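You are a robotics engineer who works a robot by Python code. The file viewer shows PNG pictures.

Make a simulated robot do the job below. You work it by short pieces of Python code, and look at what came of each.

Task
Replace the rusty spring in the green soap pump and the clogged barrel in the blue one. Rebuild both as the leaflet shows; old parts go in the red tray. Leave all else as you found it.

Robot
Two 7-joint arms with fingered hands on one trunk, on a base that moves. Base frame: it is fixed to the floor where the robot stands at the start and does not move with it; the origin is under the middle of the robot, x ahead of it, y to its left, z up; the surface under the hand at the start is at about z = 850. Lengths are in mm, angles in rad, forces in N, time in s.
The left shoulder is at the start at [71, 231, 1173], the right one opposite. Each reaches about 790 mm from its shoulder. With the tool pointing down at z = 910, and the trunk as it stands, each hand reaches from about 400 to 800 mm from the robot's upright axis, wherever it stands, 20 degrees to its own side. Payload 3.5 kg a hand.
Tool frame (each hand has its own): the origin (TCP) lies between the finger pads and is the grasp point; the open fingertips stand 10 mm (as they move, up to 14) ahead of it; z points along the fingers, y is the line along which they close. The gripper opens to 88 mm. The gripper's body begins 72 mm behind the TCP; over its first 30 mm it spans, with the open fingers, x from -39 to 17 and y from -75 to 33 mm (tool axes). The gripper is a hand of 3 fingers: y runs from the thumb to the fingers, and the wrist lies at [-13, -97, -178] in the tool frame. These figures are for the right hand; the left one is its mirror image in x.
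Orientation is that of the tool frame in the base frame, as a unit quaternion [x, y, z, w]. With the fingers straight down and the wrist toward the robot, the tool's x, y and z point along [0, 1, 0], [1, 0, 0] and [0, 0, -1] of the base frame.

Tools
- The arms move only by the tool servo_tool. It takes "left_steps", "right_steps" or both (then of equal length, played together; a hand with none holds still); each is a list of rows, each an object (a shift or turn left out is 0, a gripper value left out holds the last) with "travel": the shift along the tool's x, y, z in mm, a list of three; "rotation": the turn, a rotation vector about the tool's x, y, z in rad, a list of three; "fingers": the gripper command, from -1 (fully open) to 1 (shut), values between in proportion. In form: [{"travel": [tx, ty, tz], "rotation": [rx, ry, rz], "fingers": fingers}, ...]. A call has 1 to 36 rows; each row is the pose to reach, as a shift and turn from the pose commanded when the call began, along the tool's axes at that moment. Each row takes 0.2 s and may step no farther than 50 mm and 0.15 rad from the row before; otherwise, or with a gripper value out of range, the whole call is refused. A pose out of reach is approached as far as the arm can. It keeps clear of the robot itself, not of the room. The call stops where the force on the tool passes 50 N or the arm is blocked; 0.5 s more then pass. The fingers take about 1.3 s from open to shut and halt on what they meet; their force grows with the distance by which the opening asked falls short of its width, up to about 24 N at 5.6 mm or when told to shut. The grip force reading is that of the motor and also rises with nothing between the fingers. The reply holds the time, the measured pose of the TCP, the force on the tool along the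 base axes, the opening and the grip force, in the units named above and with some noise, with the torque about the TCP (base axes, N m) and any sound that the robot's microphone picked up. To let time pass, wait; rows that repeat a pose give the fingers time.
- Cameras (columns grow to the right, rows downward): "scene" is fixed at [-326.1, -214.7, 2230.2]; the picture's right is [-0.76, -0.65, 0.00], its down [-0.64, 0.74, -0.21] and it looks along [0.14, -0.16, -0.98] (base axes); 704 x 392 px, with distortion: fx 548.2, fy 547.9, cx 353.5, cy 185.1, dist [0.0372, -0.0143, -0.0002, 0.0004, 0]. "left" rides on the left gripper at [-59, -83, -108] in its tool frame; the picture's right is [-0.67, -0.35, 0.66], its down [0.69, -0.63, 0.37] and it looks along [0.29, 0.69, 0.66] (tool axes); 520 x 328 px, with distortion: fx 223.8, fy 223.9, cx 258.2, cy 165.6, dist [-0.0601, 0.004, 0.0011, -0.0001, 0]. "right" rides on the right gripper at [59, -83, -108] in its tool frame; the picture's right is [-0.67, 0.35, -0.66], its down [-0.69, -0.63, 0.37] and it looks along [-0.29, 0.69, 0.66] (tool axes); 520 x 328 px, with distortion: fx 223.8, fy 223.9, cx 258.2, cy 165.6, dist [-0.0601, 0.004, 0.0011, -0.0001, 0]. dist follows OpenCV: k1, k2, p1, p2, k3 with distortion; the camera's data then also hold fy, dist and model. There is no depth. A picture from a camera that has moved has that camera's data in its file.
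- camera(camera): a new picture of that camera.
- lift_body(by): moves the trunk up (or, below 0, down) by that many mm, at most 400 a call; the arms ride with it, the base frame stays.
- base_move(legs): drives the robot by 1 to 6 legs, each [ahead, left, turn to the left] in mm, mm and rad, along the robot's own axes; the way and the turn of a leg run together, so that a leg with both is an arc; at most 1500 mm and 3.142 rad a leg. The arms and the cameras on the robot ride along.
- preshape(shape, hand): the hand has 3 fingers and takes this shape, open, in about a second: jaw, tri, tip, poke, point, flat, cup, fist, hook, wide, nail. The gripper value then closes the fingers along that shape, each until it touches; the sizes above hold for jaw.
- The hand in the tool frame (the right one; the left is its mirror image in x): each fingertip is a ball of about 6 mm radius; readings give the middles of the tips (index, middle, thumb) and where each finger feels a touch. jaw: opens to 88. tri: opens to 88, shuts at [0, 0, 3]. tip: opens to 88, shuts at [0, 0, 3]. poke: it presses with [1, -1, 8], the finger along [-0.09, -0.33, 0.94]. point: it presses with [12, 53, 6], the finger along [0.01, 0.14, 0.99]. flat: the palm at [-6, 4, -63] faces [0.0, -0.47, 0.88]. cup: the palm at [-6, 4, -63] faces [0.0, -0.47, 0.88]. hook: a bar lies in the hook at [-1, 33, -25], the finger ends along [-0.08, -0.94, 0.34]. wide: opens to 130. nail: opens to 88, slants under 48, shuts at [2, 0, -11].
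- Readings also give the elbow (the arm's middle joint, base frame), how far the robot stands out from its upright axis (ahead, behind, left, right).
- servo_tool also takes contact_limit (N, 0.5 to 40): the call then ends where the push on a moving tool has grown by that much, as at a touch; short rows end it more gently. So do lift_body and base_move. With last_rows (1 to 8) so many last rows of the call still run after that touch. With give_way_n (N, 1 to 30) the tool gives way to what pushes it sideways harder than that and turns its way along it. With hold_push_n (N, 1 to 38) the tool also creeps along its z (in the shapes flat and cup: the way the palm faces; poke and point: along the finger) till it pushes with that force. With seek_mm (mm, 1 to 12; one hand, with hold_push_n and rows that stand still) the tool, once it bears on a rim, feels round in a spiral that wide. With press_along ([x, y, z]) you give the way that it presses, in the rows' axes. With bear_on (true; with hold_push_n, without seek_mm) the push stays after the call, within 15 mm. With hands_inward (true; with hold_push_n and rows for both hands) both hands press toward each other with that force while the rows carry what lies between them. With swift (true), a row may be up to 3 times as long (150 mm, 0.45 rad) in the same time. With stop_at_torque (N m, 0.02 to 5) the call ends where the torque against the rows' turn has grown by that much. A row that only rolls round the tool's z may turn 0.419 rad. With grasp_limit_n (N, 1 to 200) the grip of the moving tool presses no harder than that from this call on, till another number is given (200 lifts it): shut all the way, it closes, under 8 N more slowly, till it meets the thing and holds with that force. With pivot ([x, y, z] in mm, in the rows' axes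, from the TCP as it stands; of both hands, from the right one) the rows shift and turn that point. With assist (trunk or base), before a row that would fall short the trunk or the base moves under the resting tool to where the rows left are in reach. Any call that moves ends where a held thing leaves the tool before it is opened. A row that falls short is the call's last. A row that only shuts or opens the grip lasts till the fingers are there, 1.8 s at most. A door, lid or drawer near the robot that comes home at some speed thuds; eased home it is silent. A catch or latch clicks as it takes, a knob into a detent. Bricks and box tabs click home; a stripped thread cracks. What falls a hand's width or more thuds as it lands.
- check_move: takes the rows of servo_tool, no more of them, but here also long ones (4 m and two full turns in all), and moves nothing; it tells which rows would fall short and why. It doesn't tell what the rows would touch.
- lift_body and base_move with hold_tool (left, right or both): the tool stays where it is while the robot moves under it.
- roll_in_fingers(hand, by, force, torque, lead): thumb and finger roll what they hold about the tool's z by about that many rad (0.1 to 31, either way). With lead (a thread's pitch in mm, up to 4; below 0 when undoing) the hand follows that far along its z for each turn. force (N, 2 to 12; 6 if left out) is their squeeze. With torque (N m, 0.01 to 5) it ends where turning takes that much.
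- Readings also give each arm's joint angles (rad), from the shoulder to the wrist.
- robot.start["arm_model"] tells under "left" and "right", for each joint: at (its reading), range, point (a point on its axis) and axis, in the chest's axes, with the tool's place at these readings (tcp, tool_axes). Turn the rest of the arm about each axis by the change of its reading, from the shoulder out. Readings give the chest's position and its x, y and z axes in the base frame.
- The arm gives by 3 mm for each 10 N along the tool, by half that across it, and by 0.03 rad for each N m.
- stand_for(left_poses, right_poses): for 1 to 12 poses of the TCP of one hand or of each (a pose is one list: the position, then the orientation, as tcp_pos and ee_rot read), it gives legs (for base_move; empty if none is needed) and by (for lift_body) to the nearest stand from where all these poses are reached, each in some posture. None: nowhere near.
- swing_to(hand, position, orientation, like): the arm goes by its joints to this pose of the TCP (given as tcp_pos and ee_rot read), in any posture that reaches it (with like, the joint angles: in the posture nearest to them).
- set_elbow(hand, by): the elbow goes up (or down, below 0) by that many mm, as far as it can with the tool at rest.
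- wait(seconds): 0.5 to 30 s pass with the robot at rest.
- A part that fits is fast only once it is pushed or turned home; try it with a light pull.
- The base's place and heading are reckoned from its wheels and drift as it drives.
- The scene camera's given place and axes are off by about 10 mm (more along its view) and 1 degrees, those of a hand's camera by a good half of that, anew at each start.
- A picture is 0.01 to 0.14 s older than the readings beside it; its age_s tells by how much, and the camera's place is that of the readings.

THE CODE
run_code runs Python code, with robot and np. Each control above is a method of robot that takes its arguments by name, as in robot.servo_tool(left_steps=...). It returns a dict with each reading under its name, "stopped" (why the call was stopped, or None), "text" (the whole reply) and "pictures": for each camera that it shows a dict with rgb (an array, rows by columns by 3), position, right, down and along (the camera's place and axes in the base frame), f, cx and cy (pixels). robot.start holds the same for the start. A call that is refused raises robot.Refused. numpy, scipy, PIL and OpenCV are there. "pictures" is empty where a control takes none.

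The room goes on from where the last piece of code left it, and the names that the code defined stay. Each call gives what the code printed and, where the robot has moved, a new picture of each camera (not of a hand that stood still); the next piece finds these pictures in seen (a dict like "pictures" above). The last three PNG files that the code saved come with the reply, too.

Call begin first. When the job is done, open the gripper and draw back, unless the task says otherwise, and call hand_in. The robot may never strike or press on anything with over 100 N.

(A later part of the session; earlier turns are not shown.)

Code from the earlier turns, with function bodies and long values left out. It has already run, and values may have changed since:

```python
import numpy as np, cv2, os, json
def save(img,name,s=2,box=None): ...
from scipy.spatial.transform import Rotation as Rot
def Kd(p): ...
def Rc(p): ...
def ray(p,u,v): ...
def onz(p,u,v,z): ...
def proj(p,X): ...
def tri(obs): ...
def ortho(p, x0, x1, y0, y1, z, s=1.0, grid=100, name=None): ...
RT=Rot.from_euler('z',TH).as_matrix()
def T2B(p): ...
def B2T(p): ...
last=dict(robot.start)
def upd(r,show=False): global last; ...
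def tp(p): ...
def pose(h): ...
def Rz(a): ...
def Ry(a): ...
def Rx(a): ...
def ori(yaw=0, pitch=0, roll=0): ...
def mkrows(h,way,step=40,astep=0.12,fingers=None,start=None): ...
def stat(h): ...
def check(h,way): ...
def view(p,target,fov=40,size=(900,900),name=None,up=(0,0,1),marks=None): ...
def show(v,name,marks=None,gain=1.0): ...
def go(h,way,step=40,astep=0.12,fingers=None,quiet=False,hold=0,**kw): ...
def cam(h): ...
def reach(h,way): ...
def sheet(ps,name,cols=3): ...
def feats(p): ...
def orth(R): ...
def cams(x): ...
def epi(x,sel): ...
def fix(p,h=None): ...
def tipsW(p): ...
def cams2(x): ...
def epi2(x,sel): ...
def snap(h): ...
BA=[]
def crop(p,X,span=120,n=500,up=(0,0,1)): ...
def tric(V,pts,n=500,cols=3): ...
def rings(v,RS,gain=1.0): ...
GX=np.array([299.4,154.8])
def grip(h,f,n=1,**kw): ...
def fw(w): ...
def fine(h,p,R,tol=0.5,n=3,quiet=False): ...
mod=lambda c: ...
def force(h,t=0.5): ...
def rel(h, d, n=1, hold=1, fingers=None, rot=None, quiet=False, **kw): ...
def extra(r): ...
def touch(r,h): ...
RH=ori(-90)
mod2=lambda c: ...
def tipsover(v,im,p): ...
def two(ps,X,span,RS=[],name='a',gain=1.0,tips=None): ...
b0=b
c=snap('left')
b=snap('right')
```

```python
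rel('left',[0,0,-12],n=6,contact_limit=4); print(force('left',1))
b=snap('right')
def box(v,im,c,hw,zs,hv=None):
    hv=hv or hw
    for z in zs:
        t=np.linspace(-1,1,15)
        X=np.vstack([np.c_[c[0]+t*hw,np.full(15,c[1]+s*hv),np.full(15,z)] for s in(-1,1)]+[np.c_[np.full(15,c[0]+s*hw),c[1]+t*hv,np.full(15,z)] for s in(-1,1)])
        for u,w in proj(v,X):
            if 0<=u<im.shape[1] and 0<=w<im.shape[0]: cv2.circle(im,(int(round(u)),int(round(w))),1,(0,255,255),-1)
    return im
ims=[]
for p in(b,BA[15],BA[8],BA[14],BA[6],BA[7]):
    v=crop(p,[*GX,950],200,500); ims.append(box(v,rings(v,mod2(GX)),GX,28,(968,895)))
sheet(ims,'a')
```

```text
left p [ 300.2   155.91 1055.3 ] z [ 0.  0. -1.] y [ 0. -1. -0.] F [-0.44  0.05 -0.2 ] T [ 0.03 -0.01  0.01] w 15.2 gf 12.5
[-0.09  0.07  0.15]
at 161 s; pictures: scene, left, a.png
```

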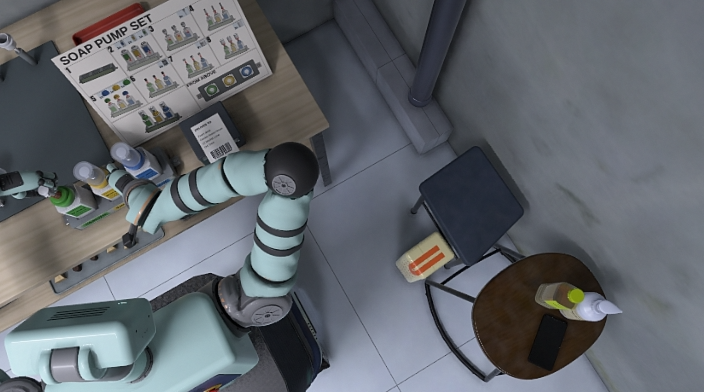

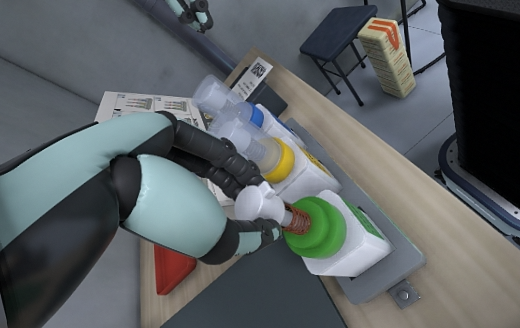

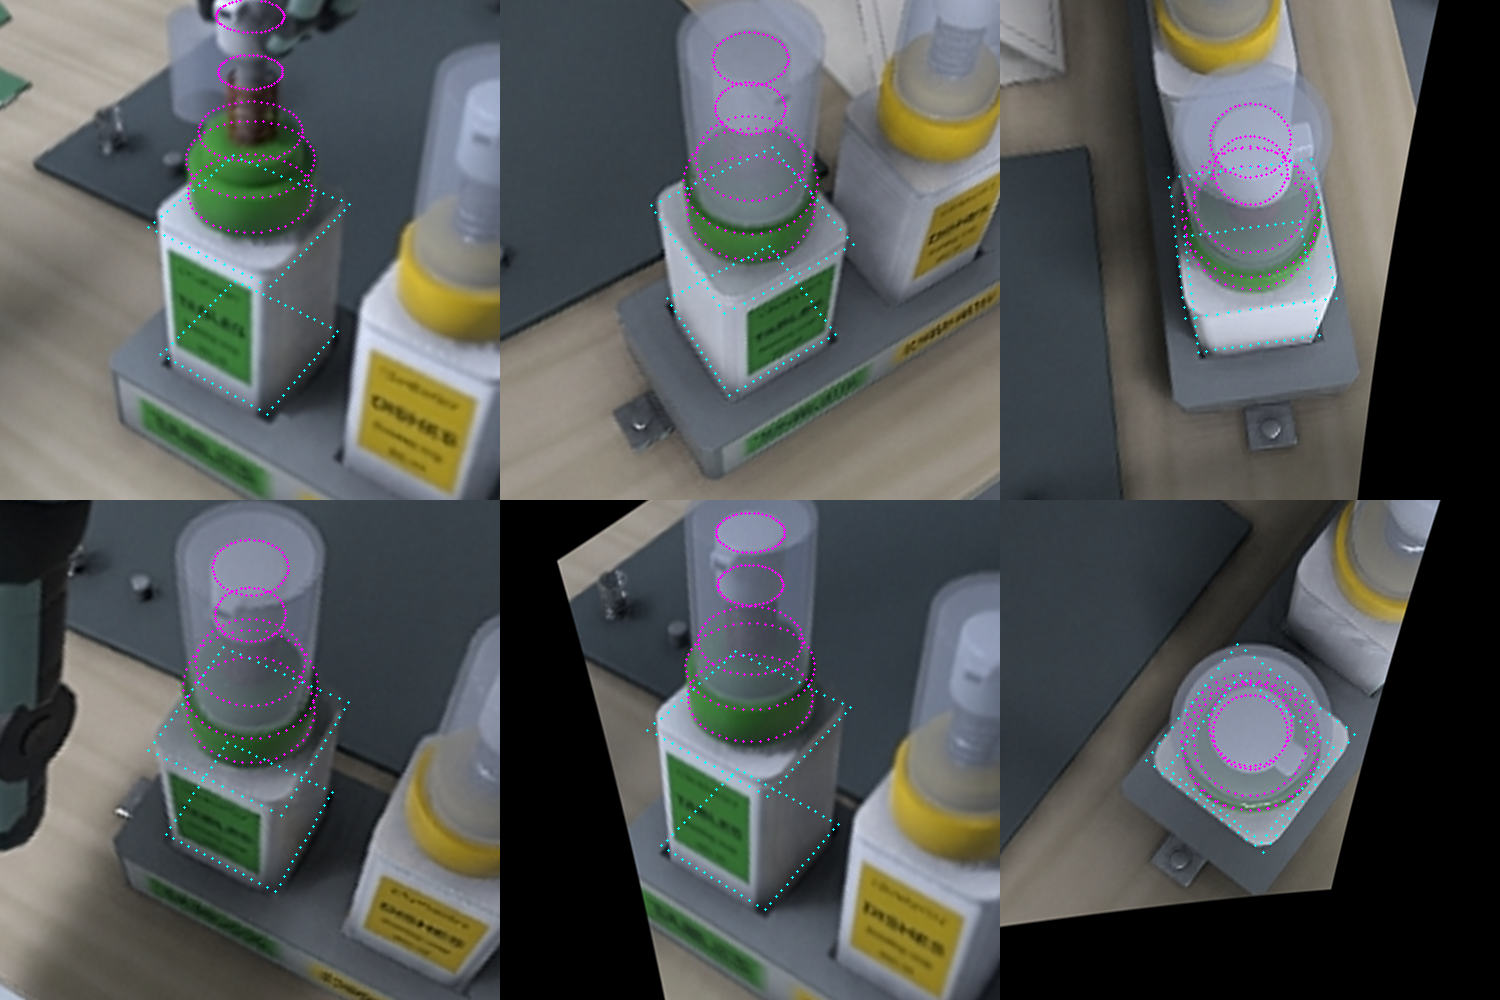

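```python
rel('left',[0,0,-12],n=6,contact_limit=3)
grip('left',fw(45))
def HOLD(p=60,yaw=0): return Rz(yaw)@Ry(-p)@ori(90)
RB=HOLD(60); zB=RB[:,2]
PB=np.array([296,GX[1],942.])
w=[([180,40,1070],HOLD(20,-35)),([190,120,1030],HOLD(45,-10)),(PB-zB*80,RB),(PB,RB)]
print(reach('right',w))
```

```text
left p [ 299.77  153.53 1042.5 ] z [ 0.  0. -1.] y [ 0. -1. -0.] F [0.97 0.56 1.4 ] T [ 0.    0.   -0.02] w 14.9 gf 12.5
left grip -0.02 w 44.8 gf 0.0 tips [[-7.2, 28.4, 3.6], [7.3, 27.6, 3.0], [0.6, -30.8, 2.7]] F [-0.32 -0.01  0.3 ]
right hand would fall short: row 1, 2, 3, 4, 5, 6 (row 1: joint 2 at its end (1 is at the shoulder); short by 3.0 mm and 0.017 rad; another posture of the arm reaches the last pose; with assist the robot looks for a place from which the rows are in reach)
right fingertips at the last pose, as now bent (base frame): [[345.0, 94.0, 935.0], [352.0, 93.0, 946.0], [314.0, -1.0, 941.0]]
False
at 164 s; pictures: scene, left
```

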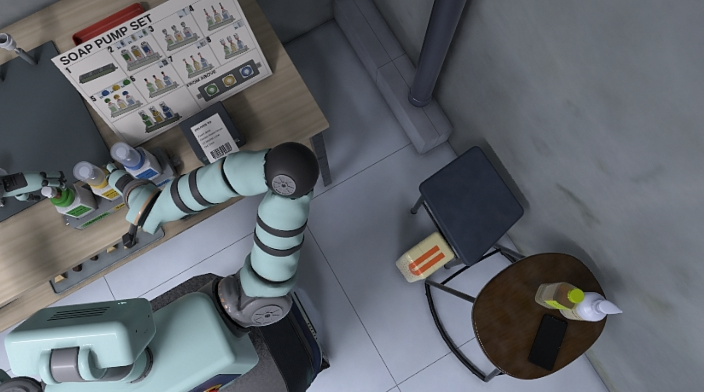

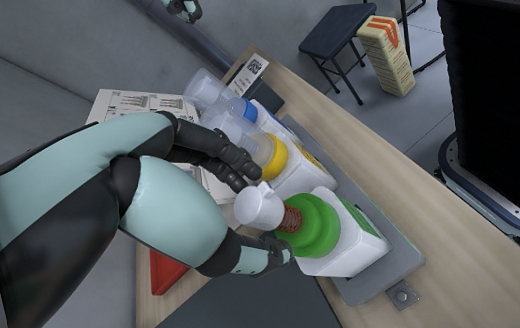

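```python
AM=robot.start['arm_model']
def chest():
    return B2T(last['chest position']), RT.T@orth(np.array(last['chest axes']).T)
def fk(h,q,ch=None,full=False):
    m=AM[h]; R=np.eye(3); t=np.zeros(3); pts=[]; ax=[]
    for i in range(7):
        a=np.array(m['axis'][i]); a=a/np.linalg.norm(a); p=np.array(m['point'][i])
        pts.append(R@p+t); ax.append(R@a)
        Ri=Rot.from_rotvec(a*(q[i]-m['at'][i])).as_matrix()
        t=t+R@(p-Ri@p); R=R@Ri
    c,C=ch or chest()
    P_=C@(R@np.array(m['tcp'])+t)+c; Q=C@R@orth(np.array(m['tool_axes']).T)
    if full: return P_,Q,np.array(pts)@C.T+c,np.array(ax)@C.T
    return P_,Q
def qnow(h): return np.array(last[h+'_joint angles'])
for h in('left','right'):
    P_,Q,pts,ax=fk(h,qnow(h),full=True); print(P_-pose(h)[0],Rot.from_matrix(Q.T@pose(h)[1]).as_rotvec(),pts[3],B2T(last[h+'_elbow']),qnow(h))
def ik(h,p,R,q0,ch=None,it=80,center=0.15):
    lo,hi=np.array(AM[h]['range']).T; q=np.clip(q0,lo,hi); ch=ch or chest()
    for k in range(it):
        P_,Q,pts,ax=fk(h,q,ch,True)
        e=np.r_[(p-P_)/300,Rot.from_matrix(R@Q.T).as_rotvec()]
        J=np.vstack([np.cross(ax,P_-pts).T/300,ax.T])
        Ji=J.T@np.linalg.inv(J@J.T+1e-3*np.eye(6))
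        g=-np.exp(-(hi-q)*4)+np.exp(-(q-lo)*4)
        dq=Ji@e+(np.eye(7)-np.linalg.pinv(J)@J)@g*center*(k<it-10)*4
        dq*=min(1,0.4/max(1e-9,abs(dq).max())); q=np.clip(q+dq,lo,hi)
    P_,Q,pts,ax=fk(h,q,ch,True)
    err=np.linalg.norm(p-P_)+200*np.linalg.norm(Rot.from_matrix(R@Q.T).as_rotvec())
    return q,err,min((hi-q).min(),(q-lo).min()),pts
def sols(h,p,R,ch=None,n=16):
    lo,hi=np.array(AM[h]['range']).T; rng=np.random.default_rng(0); out=[]
    for i in range(n):
        q,e,m,pts=ik(h,np.array(p,float),R,qnow(h) if i==0 else rng.uniform(lo,hi),ch)
        if e<2 and not any(abs(q-o[0]).max()<0.3 for o in out): out.append((q,m,pts)); print(i,q,'margin %.2f'%m,'elbow',pts[3].round(),'wrist',pts[5].round())
    return out
print('hold'); sols('right',PB,RB); print('pre'); sols('right',PB-zB*80,RB);
```

```text
[-2.52  2.86  3.45] [ 0. -0.  0.] [ 146.5   479.66 1154.79] [ 145.64  475.59 1154.3 ] [ 1.43  0.96 -0.92  1.72  2.31 -1.49 -0.1 ]
[-2.7   1.9   2.48] [ 0. -0. -0.] [  -8.05 -321.04 1369.04] [  -8.74 -324.31 1368.6 ] [-0.43  2.52  1.06  2.42  1.58 -0.96  1.79]
hold
10 [ 2.08  0.42 -2.12  2.05  2.82  1.19 -2.32] margin 0.04 elbow [ 179. -122. 1264.] wrist [ 148.   58. 1042.]
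12 [ 1.51  0.59 -1.56  2.06  0.41 -1.22  0.73] margin 0.46 elbow [ 186. -216. 1119.] wrist [ 148.   58. 1042.]
14 [ 0.91  0.4  -0.98  2.05  0.47 -1.3  -0.02] margin 0.47 elbow [ 111. -213.  954.] wrist [ 148.   58. 1042.]
pre
12 [ 1.39  0.54 -1.38  2.3   0.61 -1.6   0.69] margin 0.21 elbow [ 181. -211. 1084.] wrist [  79.   58. 1082.]
14 [ 0.95  0.35 -1.03  2.29  0.57 -1.67  0.19] margin 0.23 elbow [ 117. -198.  958.] wrist [  79.   58. 1082.]
at 164 s; pictures: none, as the robot has not moved
```

```python
w=[([200,-110,1140],HOLD(10,-50))]
if reach('right',w): go('right',w)
print(qnow('right'),B2T(last['right_elbow']))
r=upd(robot.set_elbow(hand='right',by=-200)); extra(r)
print(qnow('right'),B2T(last['right_elbow'])); stat('right')
w=[([185,20,1080],HOLD(30,-30)),([190,120,1030],HOLD(45,-10)),(PB-zB*80,RB),(PB,RB)]
print(reach('right',w))
```

```text
right p [ 199.58 -109.51 1135.4 ] z [ 0.11 -0.13 -0.99] y [0.77 0.64 0.  ] F [1.07 0.27 0.5 ] T [ 0.01  0.   -0.03] w 86.3 gf 0.0
   err 4.6 mm 0.4 deg
[-0.38  2.2   1.04  2.28  2.14 -1.1   0.75] [ -52.65 -395.99 1320.1 ]
  > right hand out of reach, approached as far as the arm can: row 1
[-1.03  2.17  1.72  2.27  2.08 -1.31  0.86] [ -30.12 -408.56 1281.8 ]
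right p [ 199.93 -109.59 1135.6 ] z [ 0.11 -0.13 -0.99] y [0.77 0.64 0.  ] F [-0.44 -0.26 -0.4 ] T [-0.02  0.02  0.03] w 86.3 gf 0.2
right hand would fall short: row 1, 2, 3, 4 (row 1: joint 2 at its end (1 is at the shoulder); short by 23.0 mm and 0.07 rad; another posture of the arm reaches the last pose; with assist the robot looks for a place from which the rows are in reach)
right fingertips at the last pose, as now bent (base frame): [[343.0, 94.0, 937.0], [351.0, 92.0, 949.0], [313.0, -1.0, 944.0]]
False
at 167 s; pictures: scene, right
```

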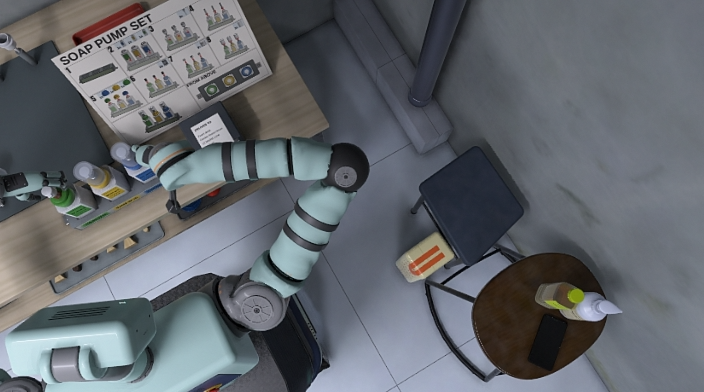

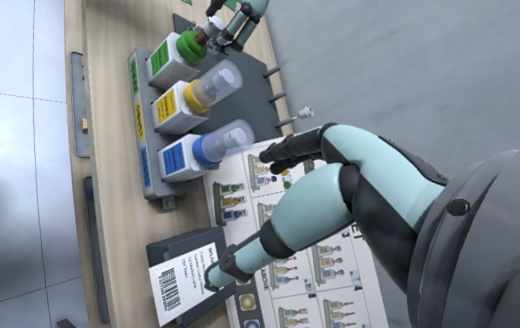

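```python
def trace(h,q1,q0=None,n=8):
    q0=qnow(h) if q0 is None else q0
    for t in np.linspace(0,1,n+1):
        P_,Q,pts,ax=fk(h,q0+(q1-q0)*t,full=True); print('  tcp',P_.round(),'z',Q[:,2].round(1),'elbow',pts[3].round(),'wrist',pts[5].round())
Pq=np.array([170,-150,1150.]); Rq=HOLD(20,-30)
o=sols('right',Pq,Rq,n=30)
for q,m,pts in o:
    if q[0]>0.5 and q[5]<0: print(q); trace('right',q)
```

```text
0 [-0.24  1.93  1.    2.35  2.3  -1.23  0.24] margin 0.16 elbow [ -89. -435. 1264.] wrist [  79. -209. 1321.]
2 [ 2.73 -0.34  2.03  2.47 -0.79 -2.28 -1.74] margin 0.04 elbow [  22.   72. 1333.] wrist [  79. -209. 1321.]
4 [ 0.93  1.31  0.14  2.42 -2.09  2.03  2.56] margin 0.09 elbow [  31. -425. 1138.] wrist [  79. -209. 1321.]
9 [ 0.85  1.62  0.07  2.41  2.32 -1.6   0.5 ] margin 0.10 elbow [ -30. -445. 1199.] wrist [  79. -209. 1321.]
10 [ 0.83  1.95 -0.05  2.41  2.33 -1.19  0.23] margin 0.10 elbow [ -92. -435. 1270.] wrist [  79. -209. 1321.]
11 [ 0.8   1.98 -0.03  2.41 -1.44  1.17  2.71] margin 0.10 elbow [ -96. -432. 1275.] wrist [  79. -209. 1321.]
12 [ 1.15  1.93 -0.36  2.43 -1.49  1.21  2.72] margin 0.08 elbow [ -88. -436. 1267.] wrist [  79. -209. 1321.]
13 [-0.13  1.93  0.9   2.36 -1.52  1.22  2.71] margin 0.16 elbow [ -89. -435. 1264.] wrist [  79. -209. 1321.]
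19 [ 1.58  1.93 -0.81  2.46 -1.51  1.22  2.72] margin 0.05 elbow [ -88. -437. 1267.] wrist [  79. -209. 1321.]
20 [ 2.74 -0.34  2.03  2.47  0.7   2.27 -0.25] margin 0.04 elbow [  22.   72. 1334.] wrist [  79. -209. 1321.]
[ 2.73 -0.34  2.03  2.47 -0.79 -2.28 -1.74]
  tcp [ 198. -108. 1138.] z [ 0.1 -0.1 -1. ] elbow [ -27. -406. 1283.] wrist [ 111. -156. 1314.]
  tcp [ 191. -223. 1360.] z [ 0.8 -0.4 -0.4] elbow [-114. -441. 1257.] wrist [  -7. -219. 1404.]
  tcp [  24. -375. 1496.] z [ 0.6 -0.8  0.2] elbow [-139. -462. 1165.] wrist [-134. -294. 1398.]
  tcp [-155. -532. 1422.] z [ 0.1 -1.   0.1] elbow [ -77. -450. 1070.] wrist [-204. -367. 1314.]
  tcp [-178. -619. 1206.] z [-0.1 -0.9 -0.5] elbow [  42. -392. 1032.] wrist [-184. -416. 1209.]
  tcp [ -35. -581. 1028.] z [ 0.1 -0.5 -0.9] elbow [ 154. -288. 1077.] wrist [ -91. -423. 1143.]
  tcp [ 135. -438.  994.] z [ 0.2 -0.1 -1. ] elbow [ 197. -158. 1181.] wrist [  20. -382. 1152.]
  tcp [ 207. -269. 1065.] z [ 0.2 -0.  -1. ] elbow [ 144.  -29. 1287.] wrist [  89. -304. 1226.]
  tcp [ 170. -150. 1150.] z [ 0.3 -0.2 -0.9] elbow [  22.   72. 1333.] wrist [  79. -209. 1321.]
[ 0.85  1.62  0.07  2.41  2.32 -1.6   0.5 ]
  tcp [ 198. -108. 1138.] z [ 0.1 -0.1 -1. ] elbow [ -27. -406. 1283.] wrist [ 111. -156. 1314.]
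  tcp [ 195. -136. 1147.] z [ 0.2 -0.2 -1. ] elbow [ -51. -413. 1288.] wrist [ 100. -170. 1322.]
  tcp [ 191. -161. 1154.] z [ 0.2 -0.2 -1. ] elbow [ -71. -421. 1284.] wrist [  89. -187. 1328.]
  tcp [ 185. -180. 1159.] z [ 0.2 -0.3 -0.9] elbow [ -86. -430. 1273.] wrist [  80. -203. 1331.]
  tcp [ 181. -192. 1160.] z [ 0.2 -0.2 -0.9] elbow [ -92. -439. 1256.] wrist [  74. -217. 1330.]
  tcp [ 177. -194. 1158.] z [ 0.2 -0.2 -0.9] elbow [ -90. -446. 1237.] wrist [  72. -226. 1328.]
  tcp [ 175. -187. 1155.] z [ 0.2 -0.2 -0.9] elbow [ -77. -450. 1219.] wrist [  72. -229. 1324.]
  tcp [ 173. -171. 1152.] z [ 0.3 -0.2 -0.9] elbow [ -57. -450. 1206.] wrist [  75. -223. 1322.]
  tcp [ 170. -150. 1150.] z [ 0.3 -0.2 -0.9] elbow [ -30. -445. 1199.] wrist [  79. -209. 1321.]
[ 0.83  1.95 -0.05  2.41  2.33 -1.19  0.23]
  tcp [ 198. -108. 1138.] z [ 0.1 -0.1 -1. ] elbow [ -27. -406. 1283.] wrist [ 111. -156. 1314.]
  tcp [ 194. -120. 1139.] z [ 0.1 -0.2 -1. ] elbow [ -41. -407. 1293.] wrist [ 104. -160. 1317.]
  tcp [ 190. -133. 1141.] z [ 0.2 -0.2 -1. ] elbow [ -55. -409. 1298.] wrist [  98. -167. 1319.]
  tcp [ 186. -144. 1144.] z [ 0.2 -0.3 -0.9] elbow [ -69. -412. 1299.] wrist [  92. -175. 1321.]
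  tcp [ 183. -153. 1146.] z [ 0.2 -0.3 -0.9] elbow [ -80. -417. 1297.] wrist [  88. -185. 1322.]
  tcp [ 180. -159. 1147.] z [ 0.2 -0.3 -0.9] elbow [ -89. -422. 1291.] wrist [  84. -194. 1323.]
  tcp [ 177. -160. 1148.] z [ 0.3 -0.2 -0.9] elbow [ -93. -427. 1284.] wrist [  81. -202. 1322.]
  tcp [ 174. -157. 1149.] z [ 0.3 -0.2 -0.9] elbow [ -94. -431. 1277.] wrist [  80. -207. 1322.]
  tcp [ 170. -150. 1150.] z [ 0.3 -0.2 -0.9] elbow [ -92. -435. 1270.] wrist [  79. -209. 1321.]
at 167 s; pictures: none, as the robot has not moved
```

```python
def swing(h,p,R,like=None):
    kw={} if like is None else {'like':[float(x) for x in like]}
    r=upd(robot.swing_to(hand=h,position=[float(x) for x in T2B(p)],orientation=[float(x) for x in Rot.from_matrix(RT@R).as_quat()],**kw)); extra(r); stat(h); print(qnow(h),B2T(last[h+'_elbow']))
swing('right',Pq,Rq,[0.95,1.62,-0.05,2.41,2.32,-1.6,0.5])
def sim(h,way,step=40):
    q=qnow(h); p0,R0=pose(h)
    for row in mkrows(h,way,step,0.2):
        p=p0+R0@row['travel']; R=R0@Rot.from_rotvec(row['rotation']).as_matrix()
        q,e,m,pts=ik(h,p,R,q,it=16,center=0.05); print(p.round(),q,'e%.1f m%.2f'%(e,m),pts[3].round())
w=[([200,-20,1090],HOLD(35,-20)),([200,120,1030],HOLD(50,-5)),(PB-zB*80,RB),(PB,RB)]
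print(reach('right',w)); sim('right',w,60)
```

```text
right p [ 170.48 -149.7  1148.5 ] z [ 0.29 -0.17 -0.94] y [ 0.5   0.87 -0.01] F [ 1.29  0.25 -0.8 ] T [-0.02  0.02 -0.01] w 86.3 gf 0.2
[ 0.89  1.7   0.02  2.42  2.32 -1.52  0.46] [ -42.21 -444.08 1219.2 ]
right hand would fall short: row 1, 2, 3, 4, 5 (row 1: joint 4 at its end (1 is at the shoulder); short by 94.0 mm and 0.209 rad; another posture of the arm reaches the last pose; with assist the robot looks for a place from which the rows are in reach)
right fingertips at the last pose, as now bent (base frame): [[346.0, 95.0, 938.0], [353.0, 92.0, 950.0], [315.0, 0.0, 944.0]]
False
[ 180. -106. 1129.] [ 1.23  1.57 -0.38  2.51  2.08 -1.49  0.59] e2.9 m0.00 [   7. -430. 1214.]
[ 190.  -63. 1110.] [ 1.35  1.33 -0.55  2.51  1.88 -1.64  0.77] e29.0 m0.00 [  71. -399. 1192.]
[ 200.  -20. 1090.] [ 1.41  1.11 -0.71  2.51  1.69 -1.77  0.88] e32.3 m0.00 [ 121. -356. 1171.]
[ 200.   27. 1070.] [ 1.42  0.9  -0.85  2.51  1.5  -1.87  0.92] e30.4 m0.00 [ 155. -308. 1144.]
[ 200.   73. 1050.] [ 1.4   0.72 -0.97  2.51  1.3  -1.93  0.89] e6.7 m0.00 [ 175. -260. 1115.]
[ 200.  120. 1030.] [ 1.38  0.56 -1.09  2.44  1.09 -1.91  0.8 ] e0.0 m0.07 [ 182. -219. 1088.]
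[ 213.  137. 1006.] [ 1.31  0.52 -1.17  2.38  0.85 -1.79  0.66] e0.0 m0.13 [ 175. -215. 1061.]
[227. 155. 982.] [ 1.27  0.5  -1.27  2.3   0.62 -1.64  0.56] e0.0 m0.21 [ 170. -212. 1046.]
[261. 155. 962.] [ 1.27  0.54 -1.3   2.19  0.53 -1.44  0.49] e0.0 m0.32 [ 169. -224. 1049.]
[296. 155. 942.] [ 1.27  0.56 -1.32  2.06  0.45 -1.26  0.44] e0.0 m0.45 [ 168. -229. 1051.]
at 170 s; pictures: scene, right
```

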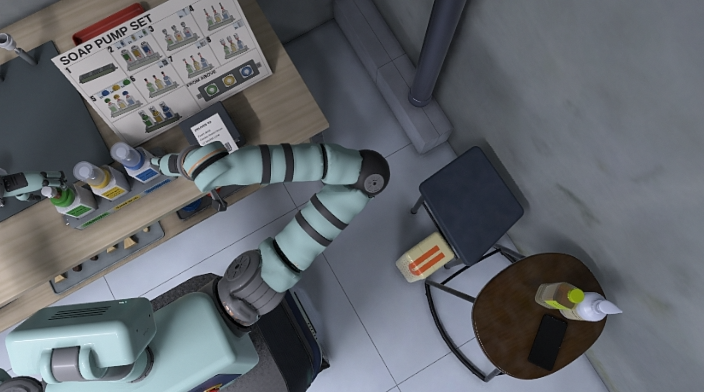

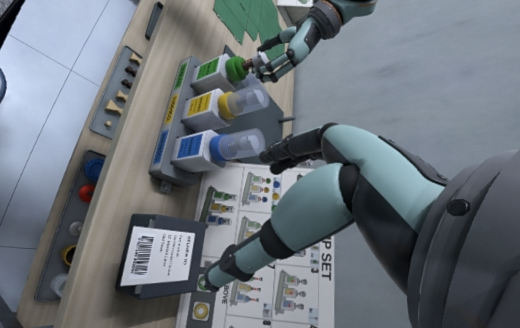

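```python
w=[([210,-100,1130],HOLD(5,-25)),([210,20,1070],HOLD(10,-15)),([210,120,1020],HOLD(35,-5)),(PB-zB*80,RB),(PB,RB)]
print(reach('right',w)); sim('right',w,60)
```

```text
True
[ 190. -125. 1139.] [ 1.17  1.59 -0.35  2.33  2.32 -1.5   0.45] e0.0 m0.19 [  -2. -434. 1211.]
[ 210. -100. 1130.] [ 1.24  1.42 -0.46  2.21  2.34 -1.57  0.47] e0.0 m0.30 [  43. -417. 1190.]
[ 210.  -60. 1110.] [ 1.29  1.29 -0.54  2.25  2.21 -1.56  0.54] e0.0 m0.26 [  77. -396. 1175.]
[ 210.  -20. 1090.] [ 1.33  1.14 -0.63  2.27  2.07 -1.56  0.61] e0.0 m0.24 [ 109. -368. 1161.]
[ 210.   20. 1070.] [ 1.36  1.   -0.72  2.27  1.94 -1.57  0.65] e0.0 m0.25 [ 137. -336. 1146.]
[ 210.   53. 1053.] [ 1.38  0.88 -0.8   2.31  1.72 -1.6   0.69] e0.0 m0.20 [ 156. -306. 1133.]
[ 210.   87. 1037.] [ 1.39  0.75 -0.9   2.33  1.51 -1.64  0.71] e0.0 m0.18 [ 171. -272. 1117.]
[ 210.  120. 1020.] [ 1.38  0.62 -1.    2.32  1.3  -1.69  0.71] e0.0 m0.19 [ 180. -237. 1098.]
[ 216.  132. 1007.] [ 1.34  0.57 -1.07  2.34  1.09 -1.7   0.66] e0.0 m0.18 [ 178. -227. 1077.]
[221. 143. 995.] [ 1.29  0.53 -1.16  2.33  0.86 -1.69  0.6 ] e0.0 m0.18 [ 173. -218. 1057.]
[227. 155. 982.] [ 1.25  0.49 -1.25  2.3   0.62 -1.64  0.54] e0.0 m0.21 [ 168. -212. 1040.]
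[261. 155. 962.] [ 1.25  0.54 -1.28  2.19  0.53 -1.44  0.47] e0.0 m0.33 [ 167. -224. 1044.]
[296. 155. 942.] [ 1.25  0.56 -1.31  2.06  0.45 -1.26  0.42] e0.0 m0.45 [ 167. -229. 1046.]
at 170 s; pictures: scene
```

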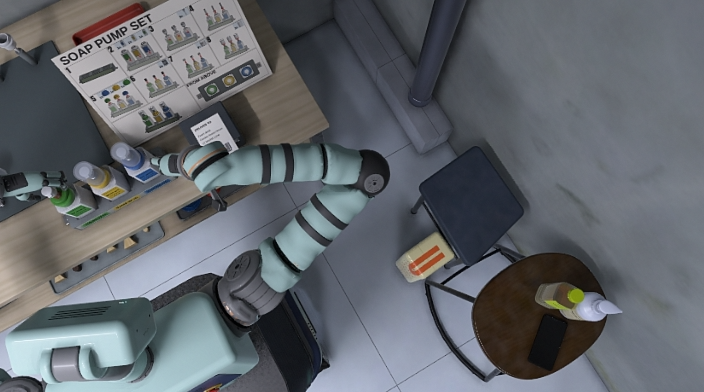

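```python
go('right',w[:-1],step=30,astep=0.1,fingers=fw(70))
fine('right',PB-zB*55,RB,tol=1)
b=snap('right'); c=snap('left'); print(qnow('right'))
ims=[]
for p in(b,c):
    v=crop(p,[285,155,960],200,750); ims.append(tipsover(v,box(v,rings(v,mod2(GX)),GX,27.5,(968,892)),b))
sheet(ims,'a',2)
```

```text
right p [226.06 154.56 983.9 ] z [ 0.87  0.   -0.5 ] y [0.   1.   0.01] F [0.09 0.03 0.2 ] T [ 0.03 -0.01  0.02] w 70.0 gf 0.0
   err 2.0 mm 0.3 deg
right p [247.12 156.22 969.8 ] z [ 0.87 -0.   -0.5 ] y [0.01 1.   0.  ] F [ 1.02 -0.17  0.3 ] T [-0.01  0.05 -0.06] w 70.0 gf 0.1
[ 1.23  0.51 -1.26  2.23  0.56 -1.53  0.48]
at 178 s; pictures: scene, right, a.png
```

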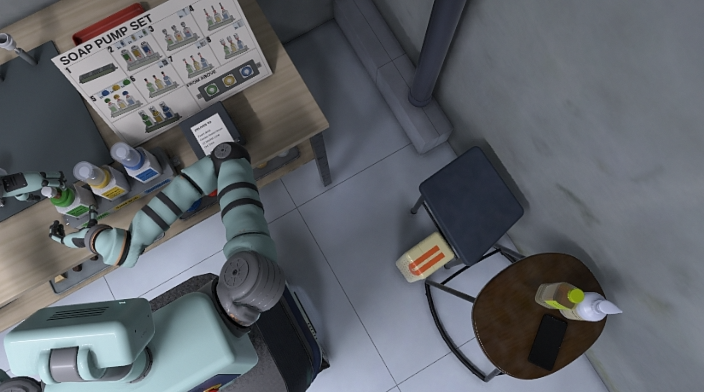

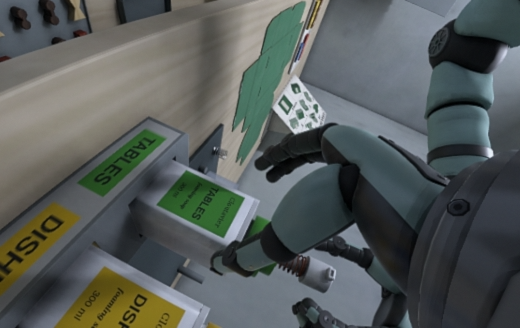

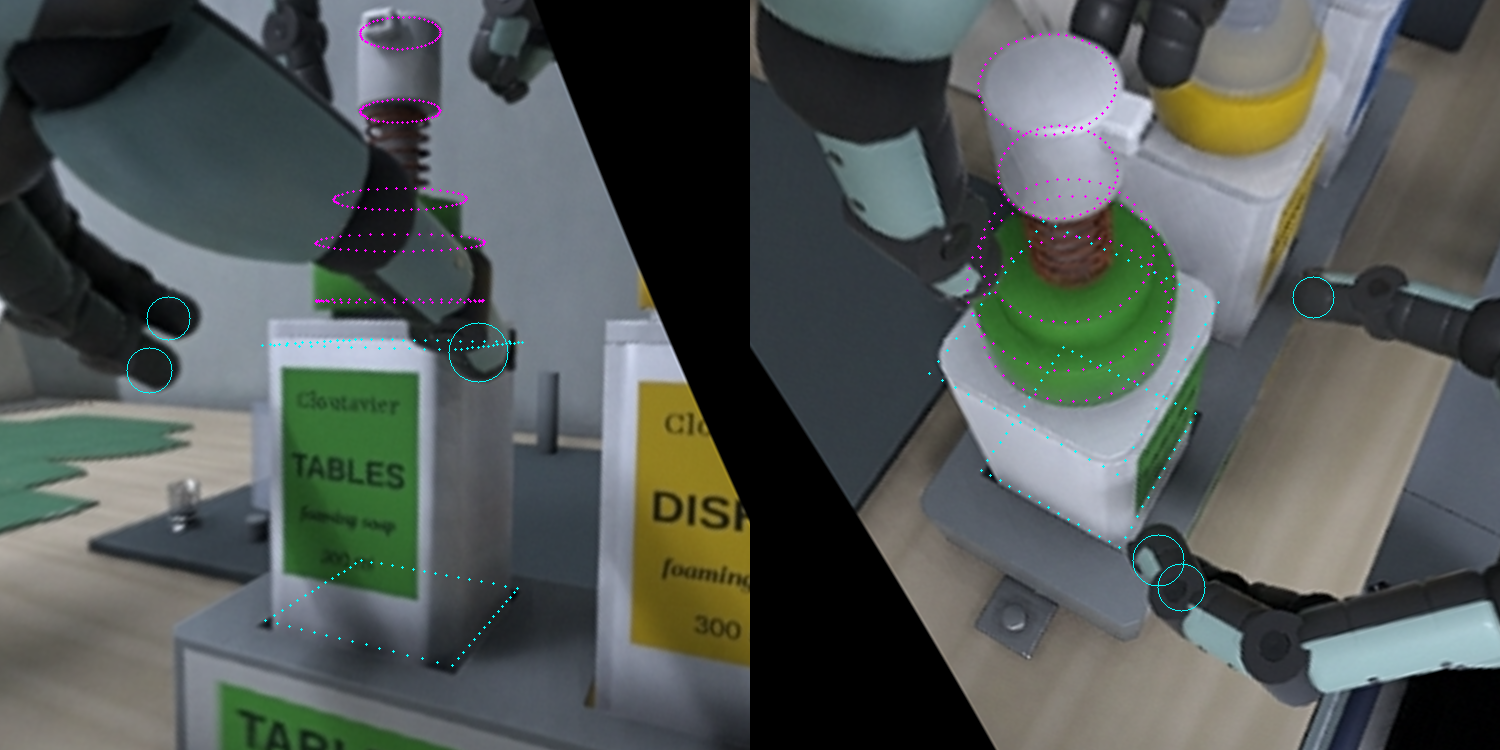

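```python
go('right',(PB,RB),step=10,contact_limit=4)
fine('right',PB,RB,tol=1,n=2)
r=grip('right',1,2,grasp_limit_n=22); touch(r,'right'); print('F',force('right'))
fine('left',np.array([*GX,1044]),RH,tol=0.8)
r=grip('left',1,2,grasp_limit_n=20); touch(r,'left'); print('F',force('left'))
b=snap('right'); c=snap('left')
two([c,b],[*GX,1000],160,mod2(GX));
```

```text
right p [296.41 154.03 944.  ] z [ 0.86  0.01 -0.5 ] y [-0.01  1.    0.  ] F [-0.69 -0.14  0.1 ] T [-0.01 -0.   -0.02] w 70.0 gf 0.1
   err 2.2 mm 0.4 deg
right p [295.85 155.31 942.  ] z [ 0.87 -0.   -0.5 ] y [0. 1. 0.] F [ 0.43  0.58 -0.3 ] T [0.01 0.01 0.  ] w 70.0 gf 0.0
right grip 1 w 49.5 gf 21.9 tips [[7.5, 30.0, 2.7], [-7.2, 28.9, 3.5], [-0.7, -33.2, 2.8]] F [ 0.06  1.61 -0.9 ]
  touch [[7.9, 27.9, 2.9], [-6.9, 27.6, 3.1], [0.6, -29.3, 2.9]]
F [0.36 1.15 0.03]
left p [ 299.68  154.98 1045.3 ] z [ 0.01 -0.   -1.  ] y [-0. -1.  0.] F [ 0.04 -0.41  0.2 ] T [ 0.   -0.01 -0.02] w 45.2 gf 0.1
left grip 1 w 13.1 gf 14.3 tips [[-7.0, 14.5, 4.0], [6.6, 12.9, 3.5], [0.1, -13.9, 2.3]] F [-0.26 -1.05  0.4 ]
  touch [[-7.6, 10.0, 3.8], [6.2, 8.8, 2.8], [0.1, -11.1, 2.3]]
F [-0.42 -0.2   0.49]
at 189 s; pictures: scene, right, left, a.png
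```

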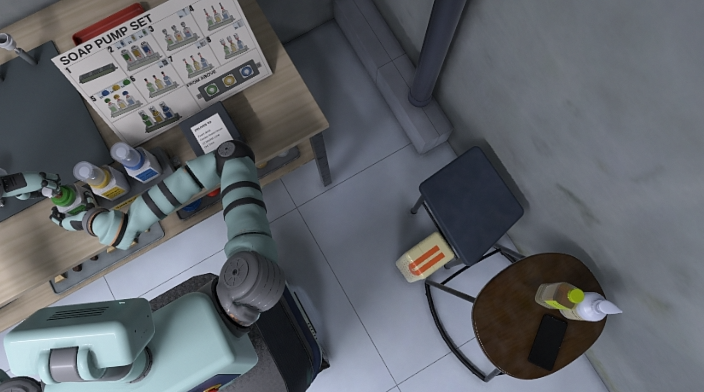

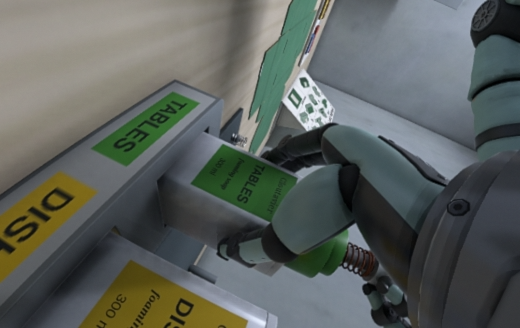

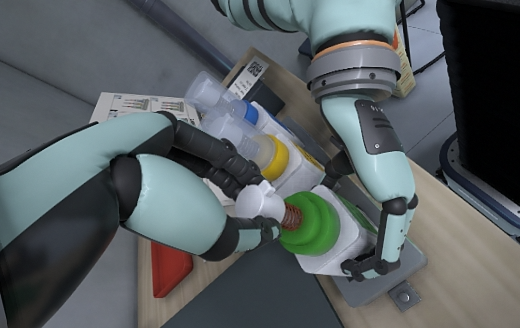

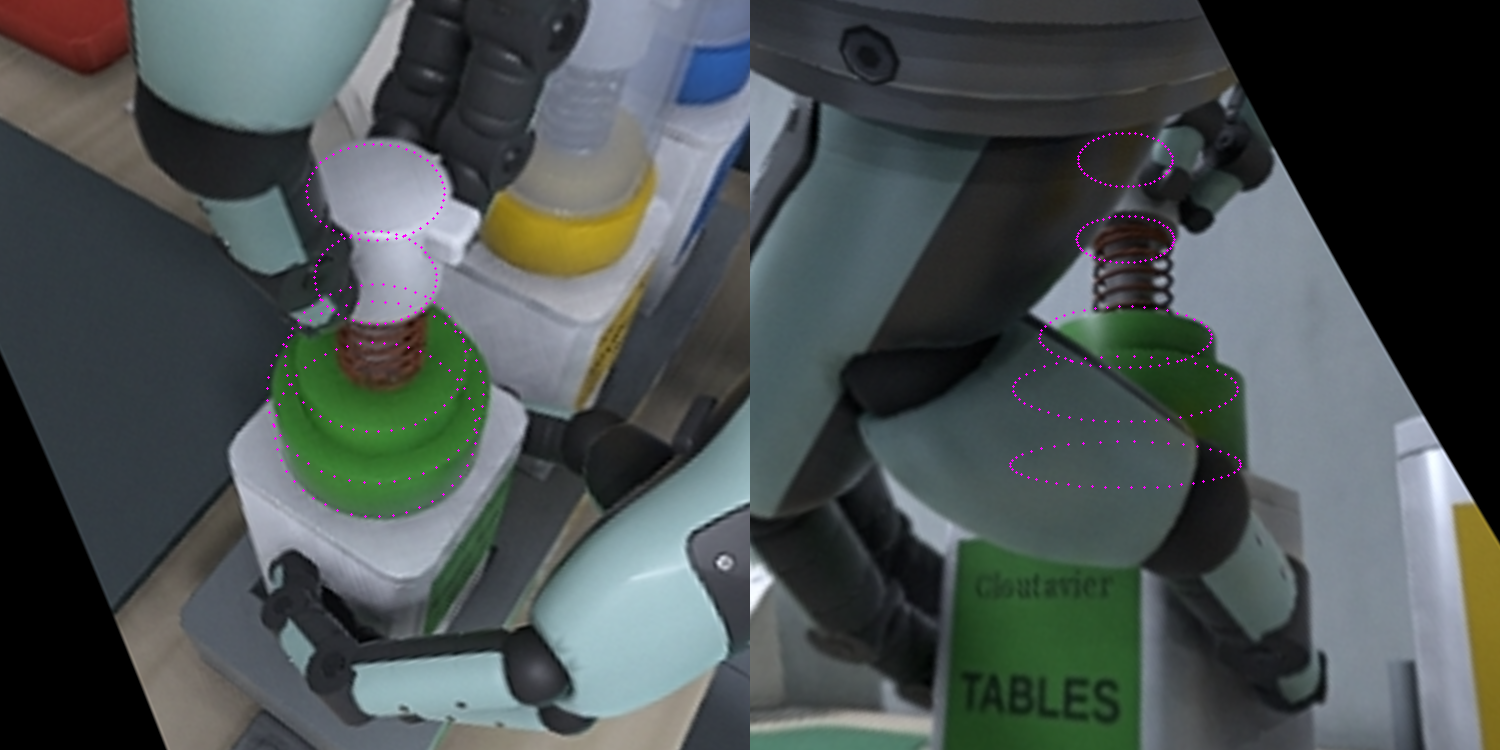

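```python
HEAD_G0=pose('left')[0].copy(); picHG=c
rel('left',[0,0,14],n=5,quiet=True)
for i in range(8):
    r=rel('left',[0,0,2],n=1,quiet=True); f=force('left'); print(pose('left')[0],f,B2T(last['right_mean force']),last['left_grip_width'],pose('right')[0])
    if f[2]<-18 or (i>3 and abs(f[2])<0.6): break
b=snap('right'); c=snap('left')
two([c,b],[*GX,1030],130,[]);
```

```text
[ 298.56  153.94 1059.9 ] [-0.32  0.21  0.01] [-0.26  0.94 -0.06] 12.2 [295.87 155.54 942.  ]
[ 300.95  154.69 1061.7 ] [ 0.03  0.18 -1.93] [-0.7   0.79  2.02] 11.6 [295.71 155.69 942.3 ]
[ 299.61  155.48 1062.3 ] [ 0.03 -0.41 -3.34] [0.52 0.76 2.94] 11.6 [295.12 155.27 942.4 ]
[ 300.03  154.89 1064.1 ] [-0.29 -0.07 -5.96] [0.33 0.35 4.79] 11.6 [295.66 155.25 944.2 ]
[ 300.6   153.29 1064.7 ] [ 0.24 -0.13 -6.68] [-0.5   1.03  6.07] 10.8 [295.44 155.27 944.5 ]
[ 300.12  153.76 1067.6 ] [ 0.04  0.01 -7.27] [-0.19  0.4   6.75] 10.7 [295.04 154.6  942.5 ]
  > heard: pop
[ 300.58  154.24 1073.3 ] [ 0.22 -0.32 -0.15] [0.11 0.63 0.75] 11.8 [296.08 156.14 942.  ]
at 199 s; pictures: scene, left, a.png
```

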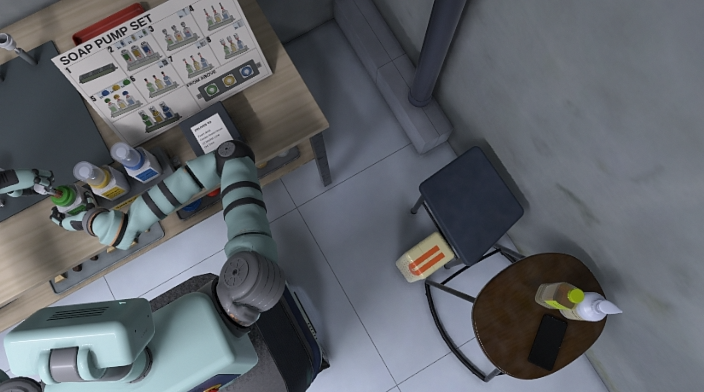

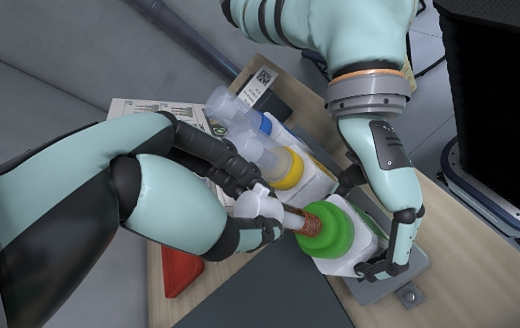

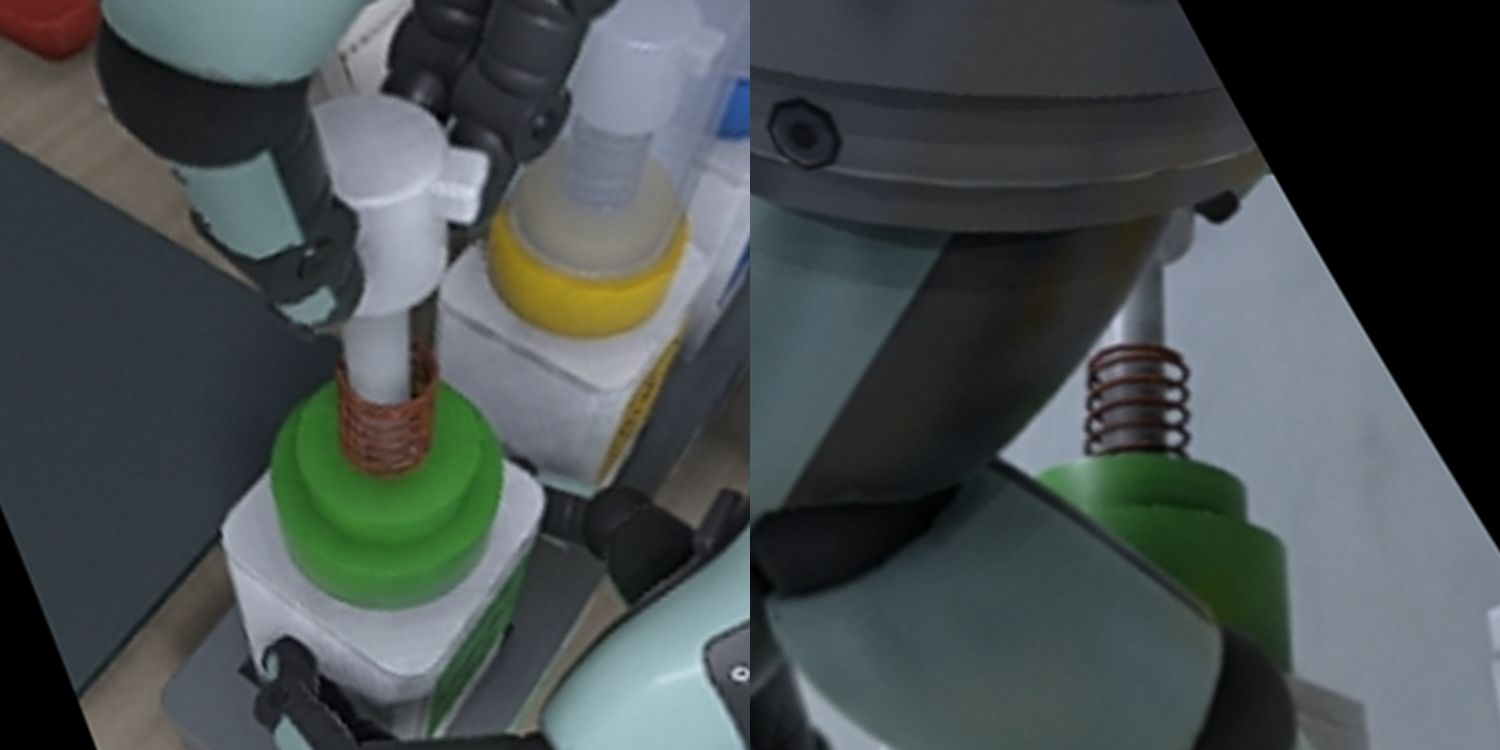

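```python
for i in range(3):
    r=rel('left',[0,0,5],n=2,quiet=True); f=force('left'); print(pose('left')[0],f,last['left_grip_width'],r.get('left_touch'))
b=snap('right'); c=snap('left')
two([c,b],[*GX,1045],130,[]);
```

```text
[ 300.43  154.08 1077.  ] [-0.13 -0.07 -0.27] 11.8 [[-5.6, 7.1, 2.5], [4.1, 10.0, 2.5], [-0.1, -12.1, 2.9]]
[ 299.98  155.62 1082.2 ] [-0.1   0.35 -0.24] 11.7 [[-4.8, 5.7, 3.3], [6.2, 9.6, 4.7], [0.0, -12.3, 2.7]]
[ 301.02  155.99 1086.7 ] [ 0.03 -0.06 -0.06] 10.9 [[-5.2, 6.5, 3.1], [6.1, 10.2, 4.2], [0.1, -11.8, 3.2]]
at 204 s; pictures: scene, left, a.png
```

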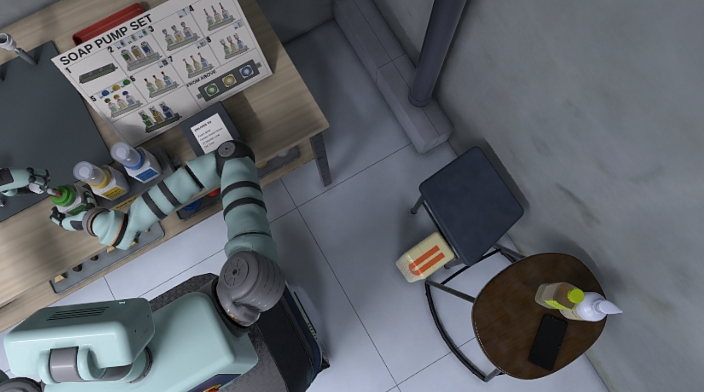

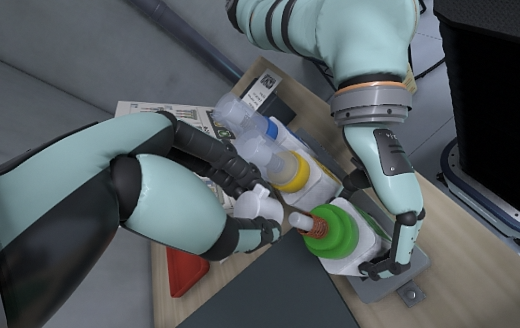

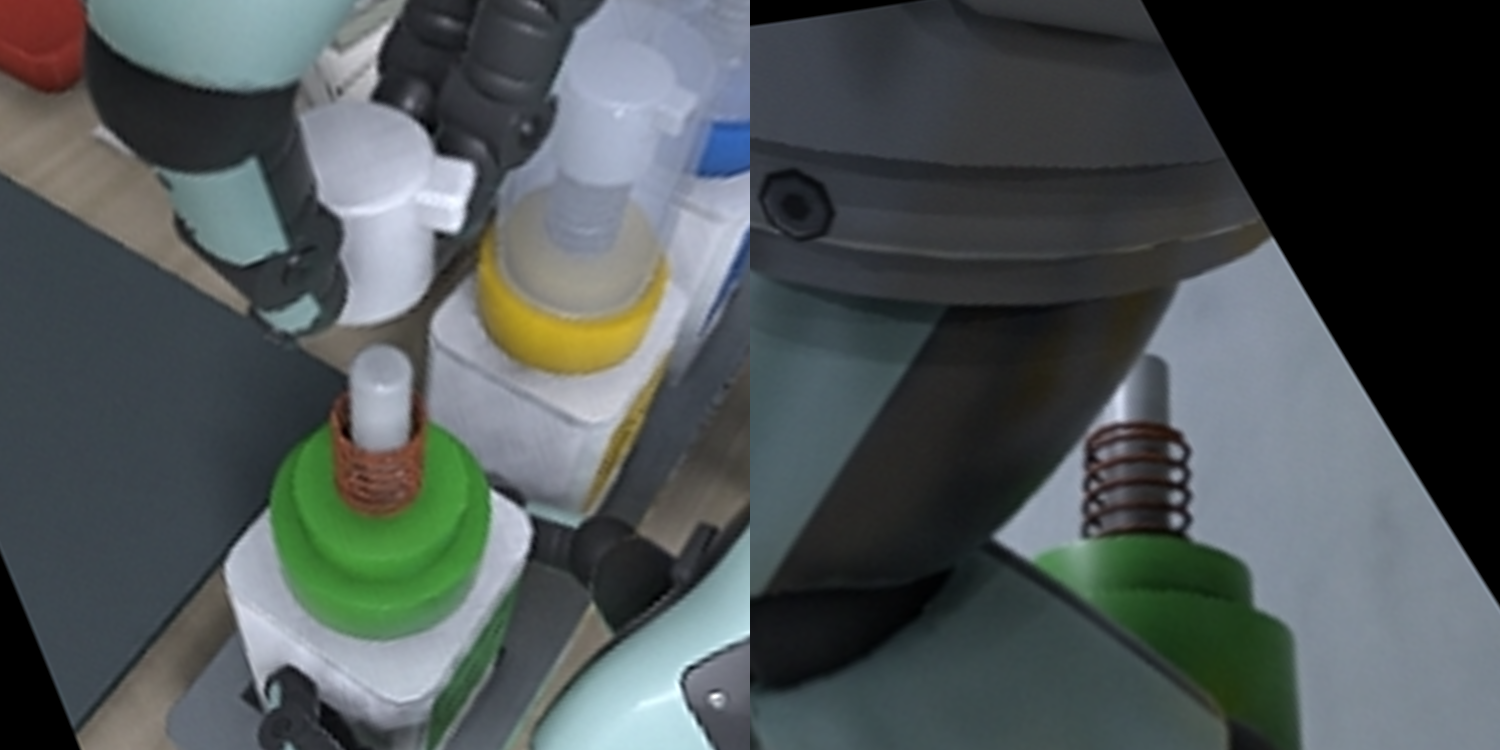

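```python
r=grip('left',1,1,grasp_limit_n=10); touch(r,'left')
grip('right',fw(70))
go('right',(PB-zB*75,RB),step=15)
b=snap('right'); c=snap('left')
V=two([c,b],[*GX,1050],130,[]);
```

```text
left grip 1 w 12.8 gf 8.9 tips [[-8.6, 10.1, 2.8], [6.3, 12.8, 3.7], [0.4, -15.8, 2.0]] F [-0.03 -0.22  0.5 ]
  touch [[-6.4, 7.8, 3.6], [5.4, 10.1, 3.1], [-1.0, -11.6, 3.2]]
right grip -0.59 w 72.0 gf 0.0 tips [[8.7, 41.3, 2.7], [-7.0, 40.8, 4.6], [0.1, -41.6, 3.2]] F [-0.08  0.82  0.7 ]
right p [229.86 154.01 979.  ] z [ 0.87  0.   -0.5 ] y [-0.  1. -0.] F [-0.19  0.25 -0.6 ] T [-0.    0.03 -0.01] w 71.9 gf 0.0
   err 1.5 mm 0.2 deg
at 209 s; pictures: scene, right, a.png
```

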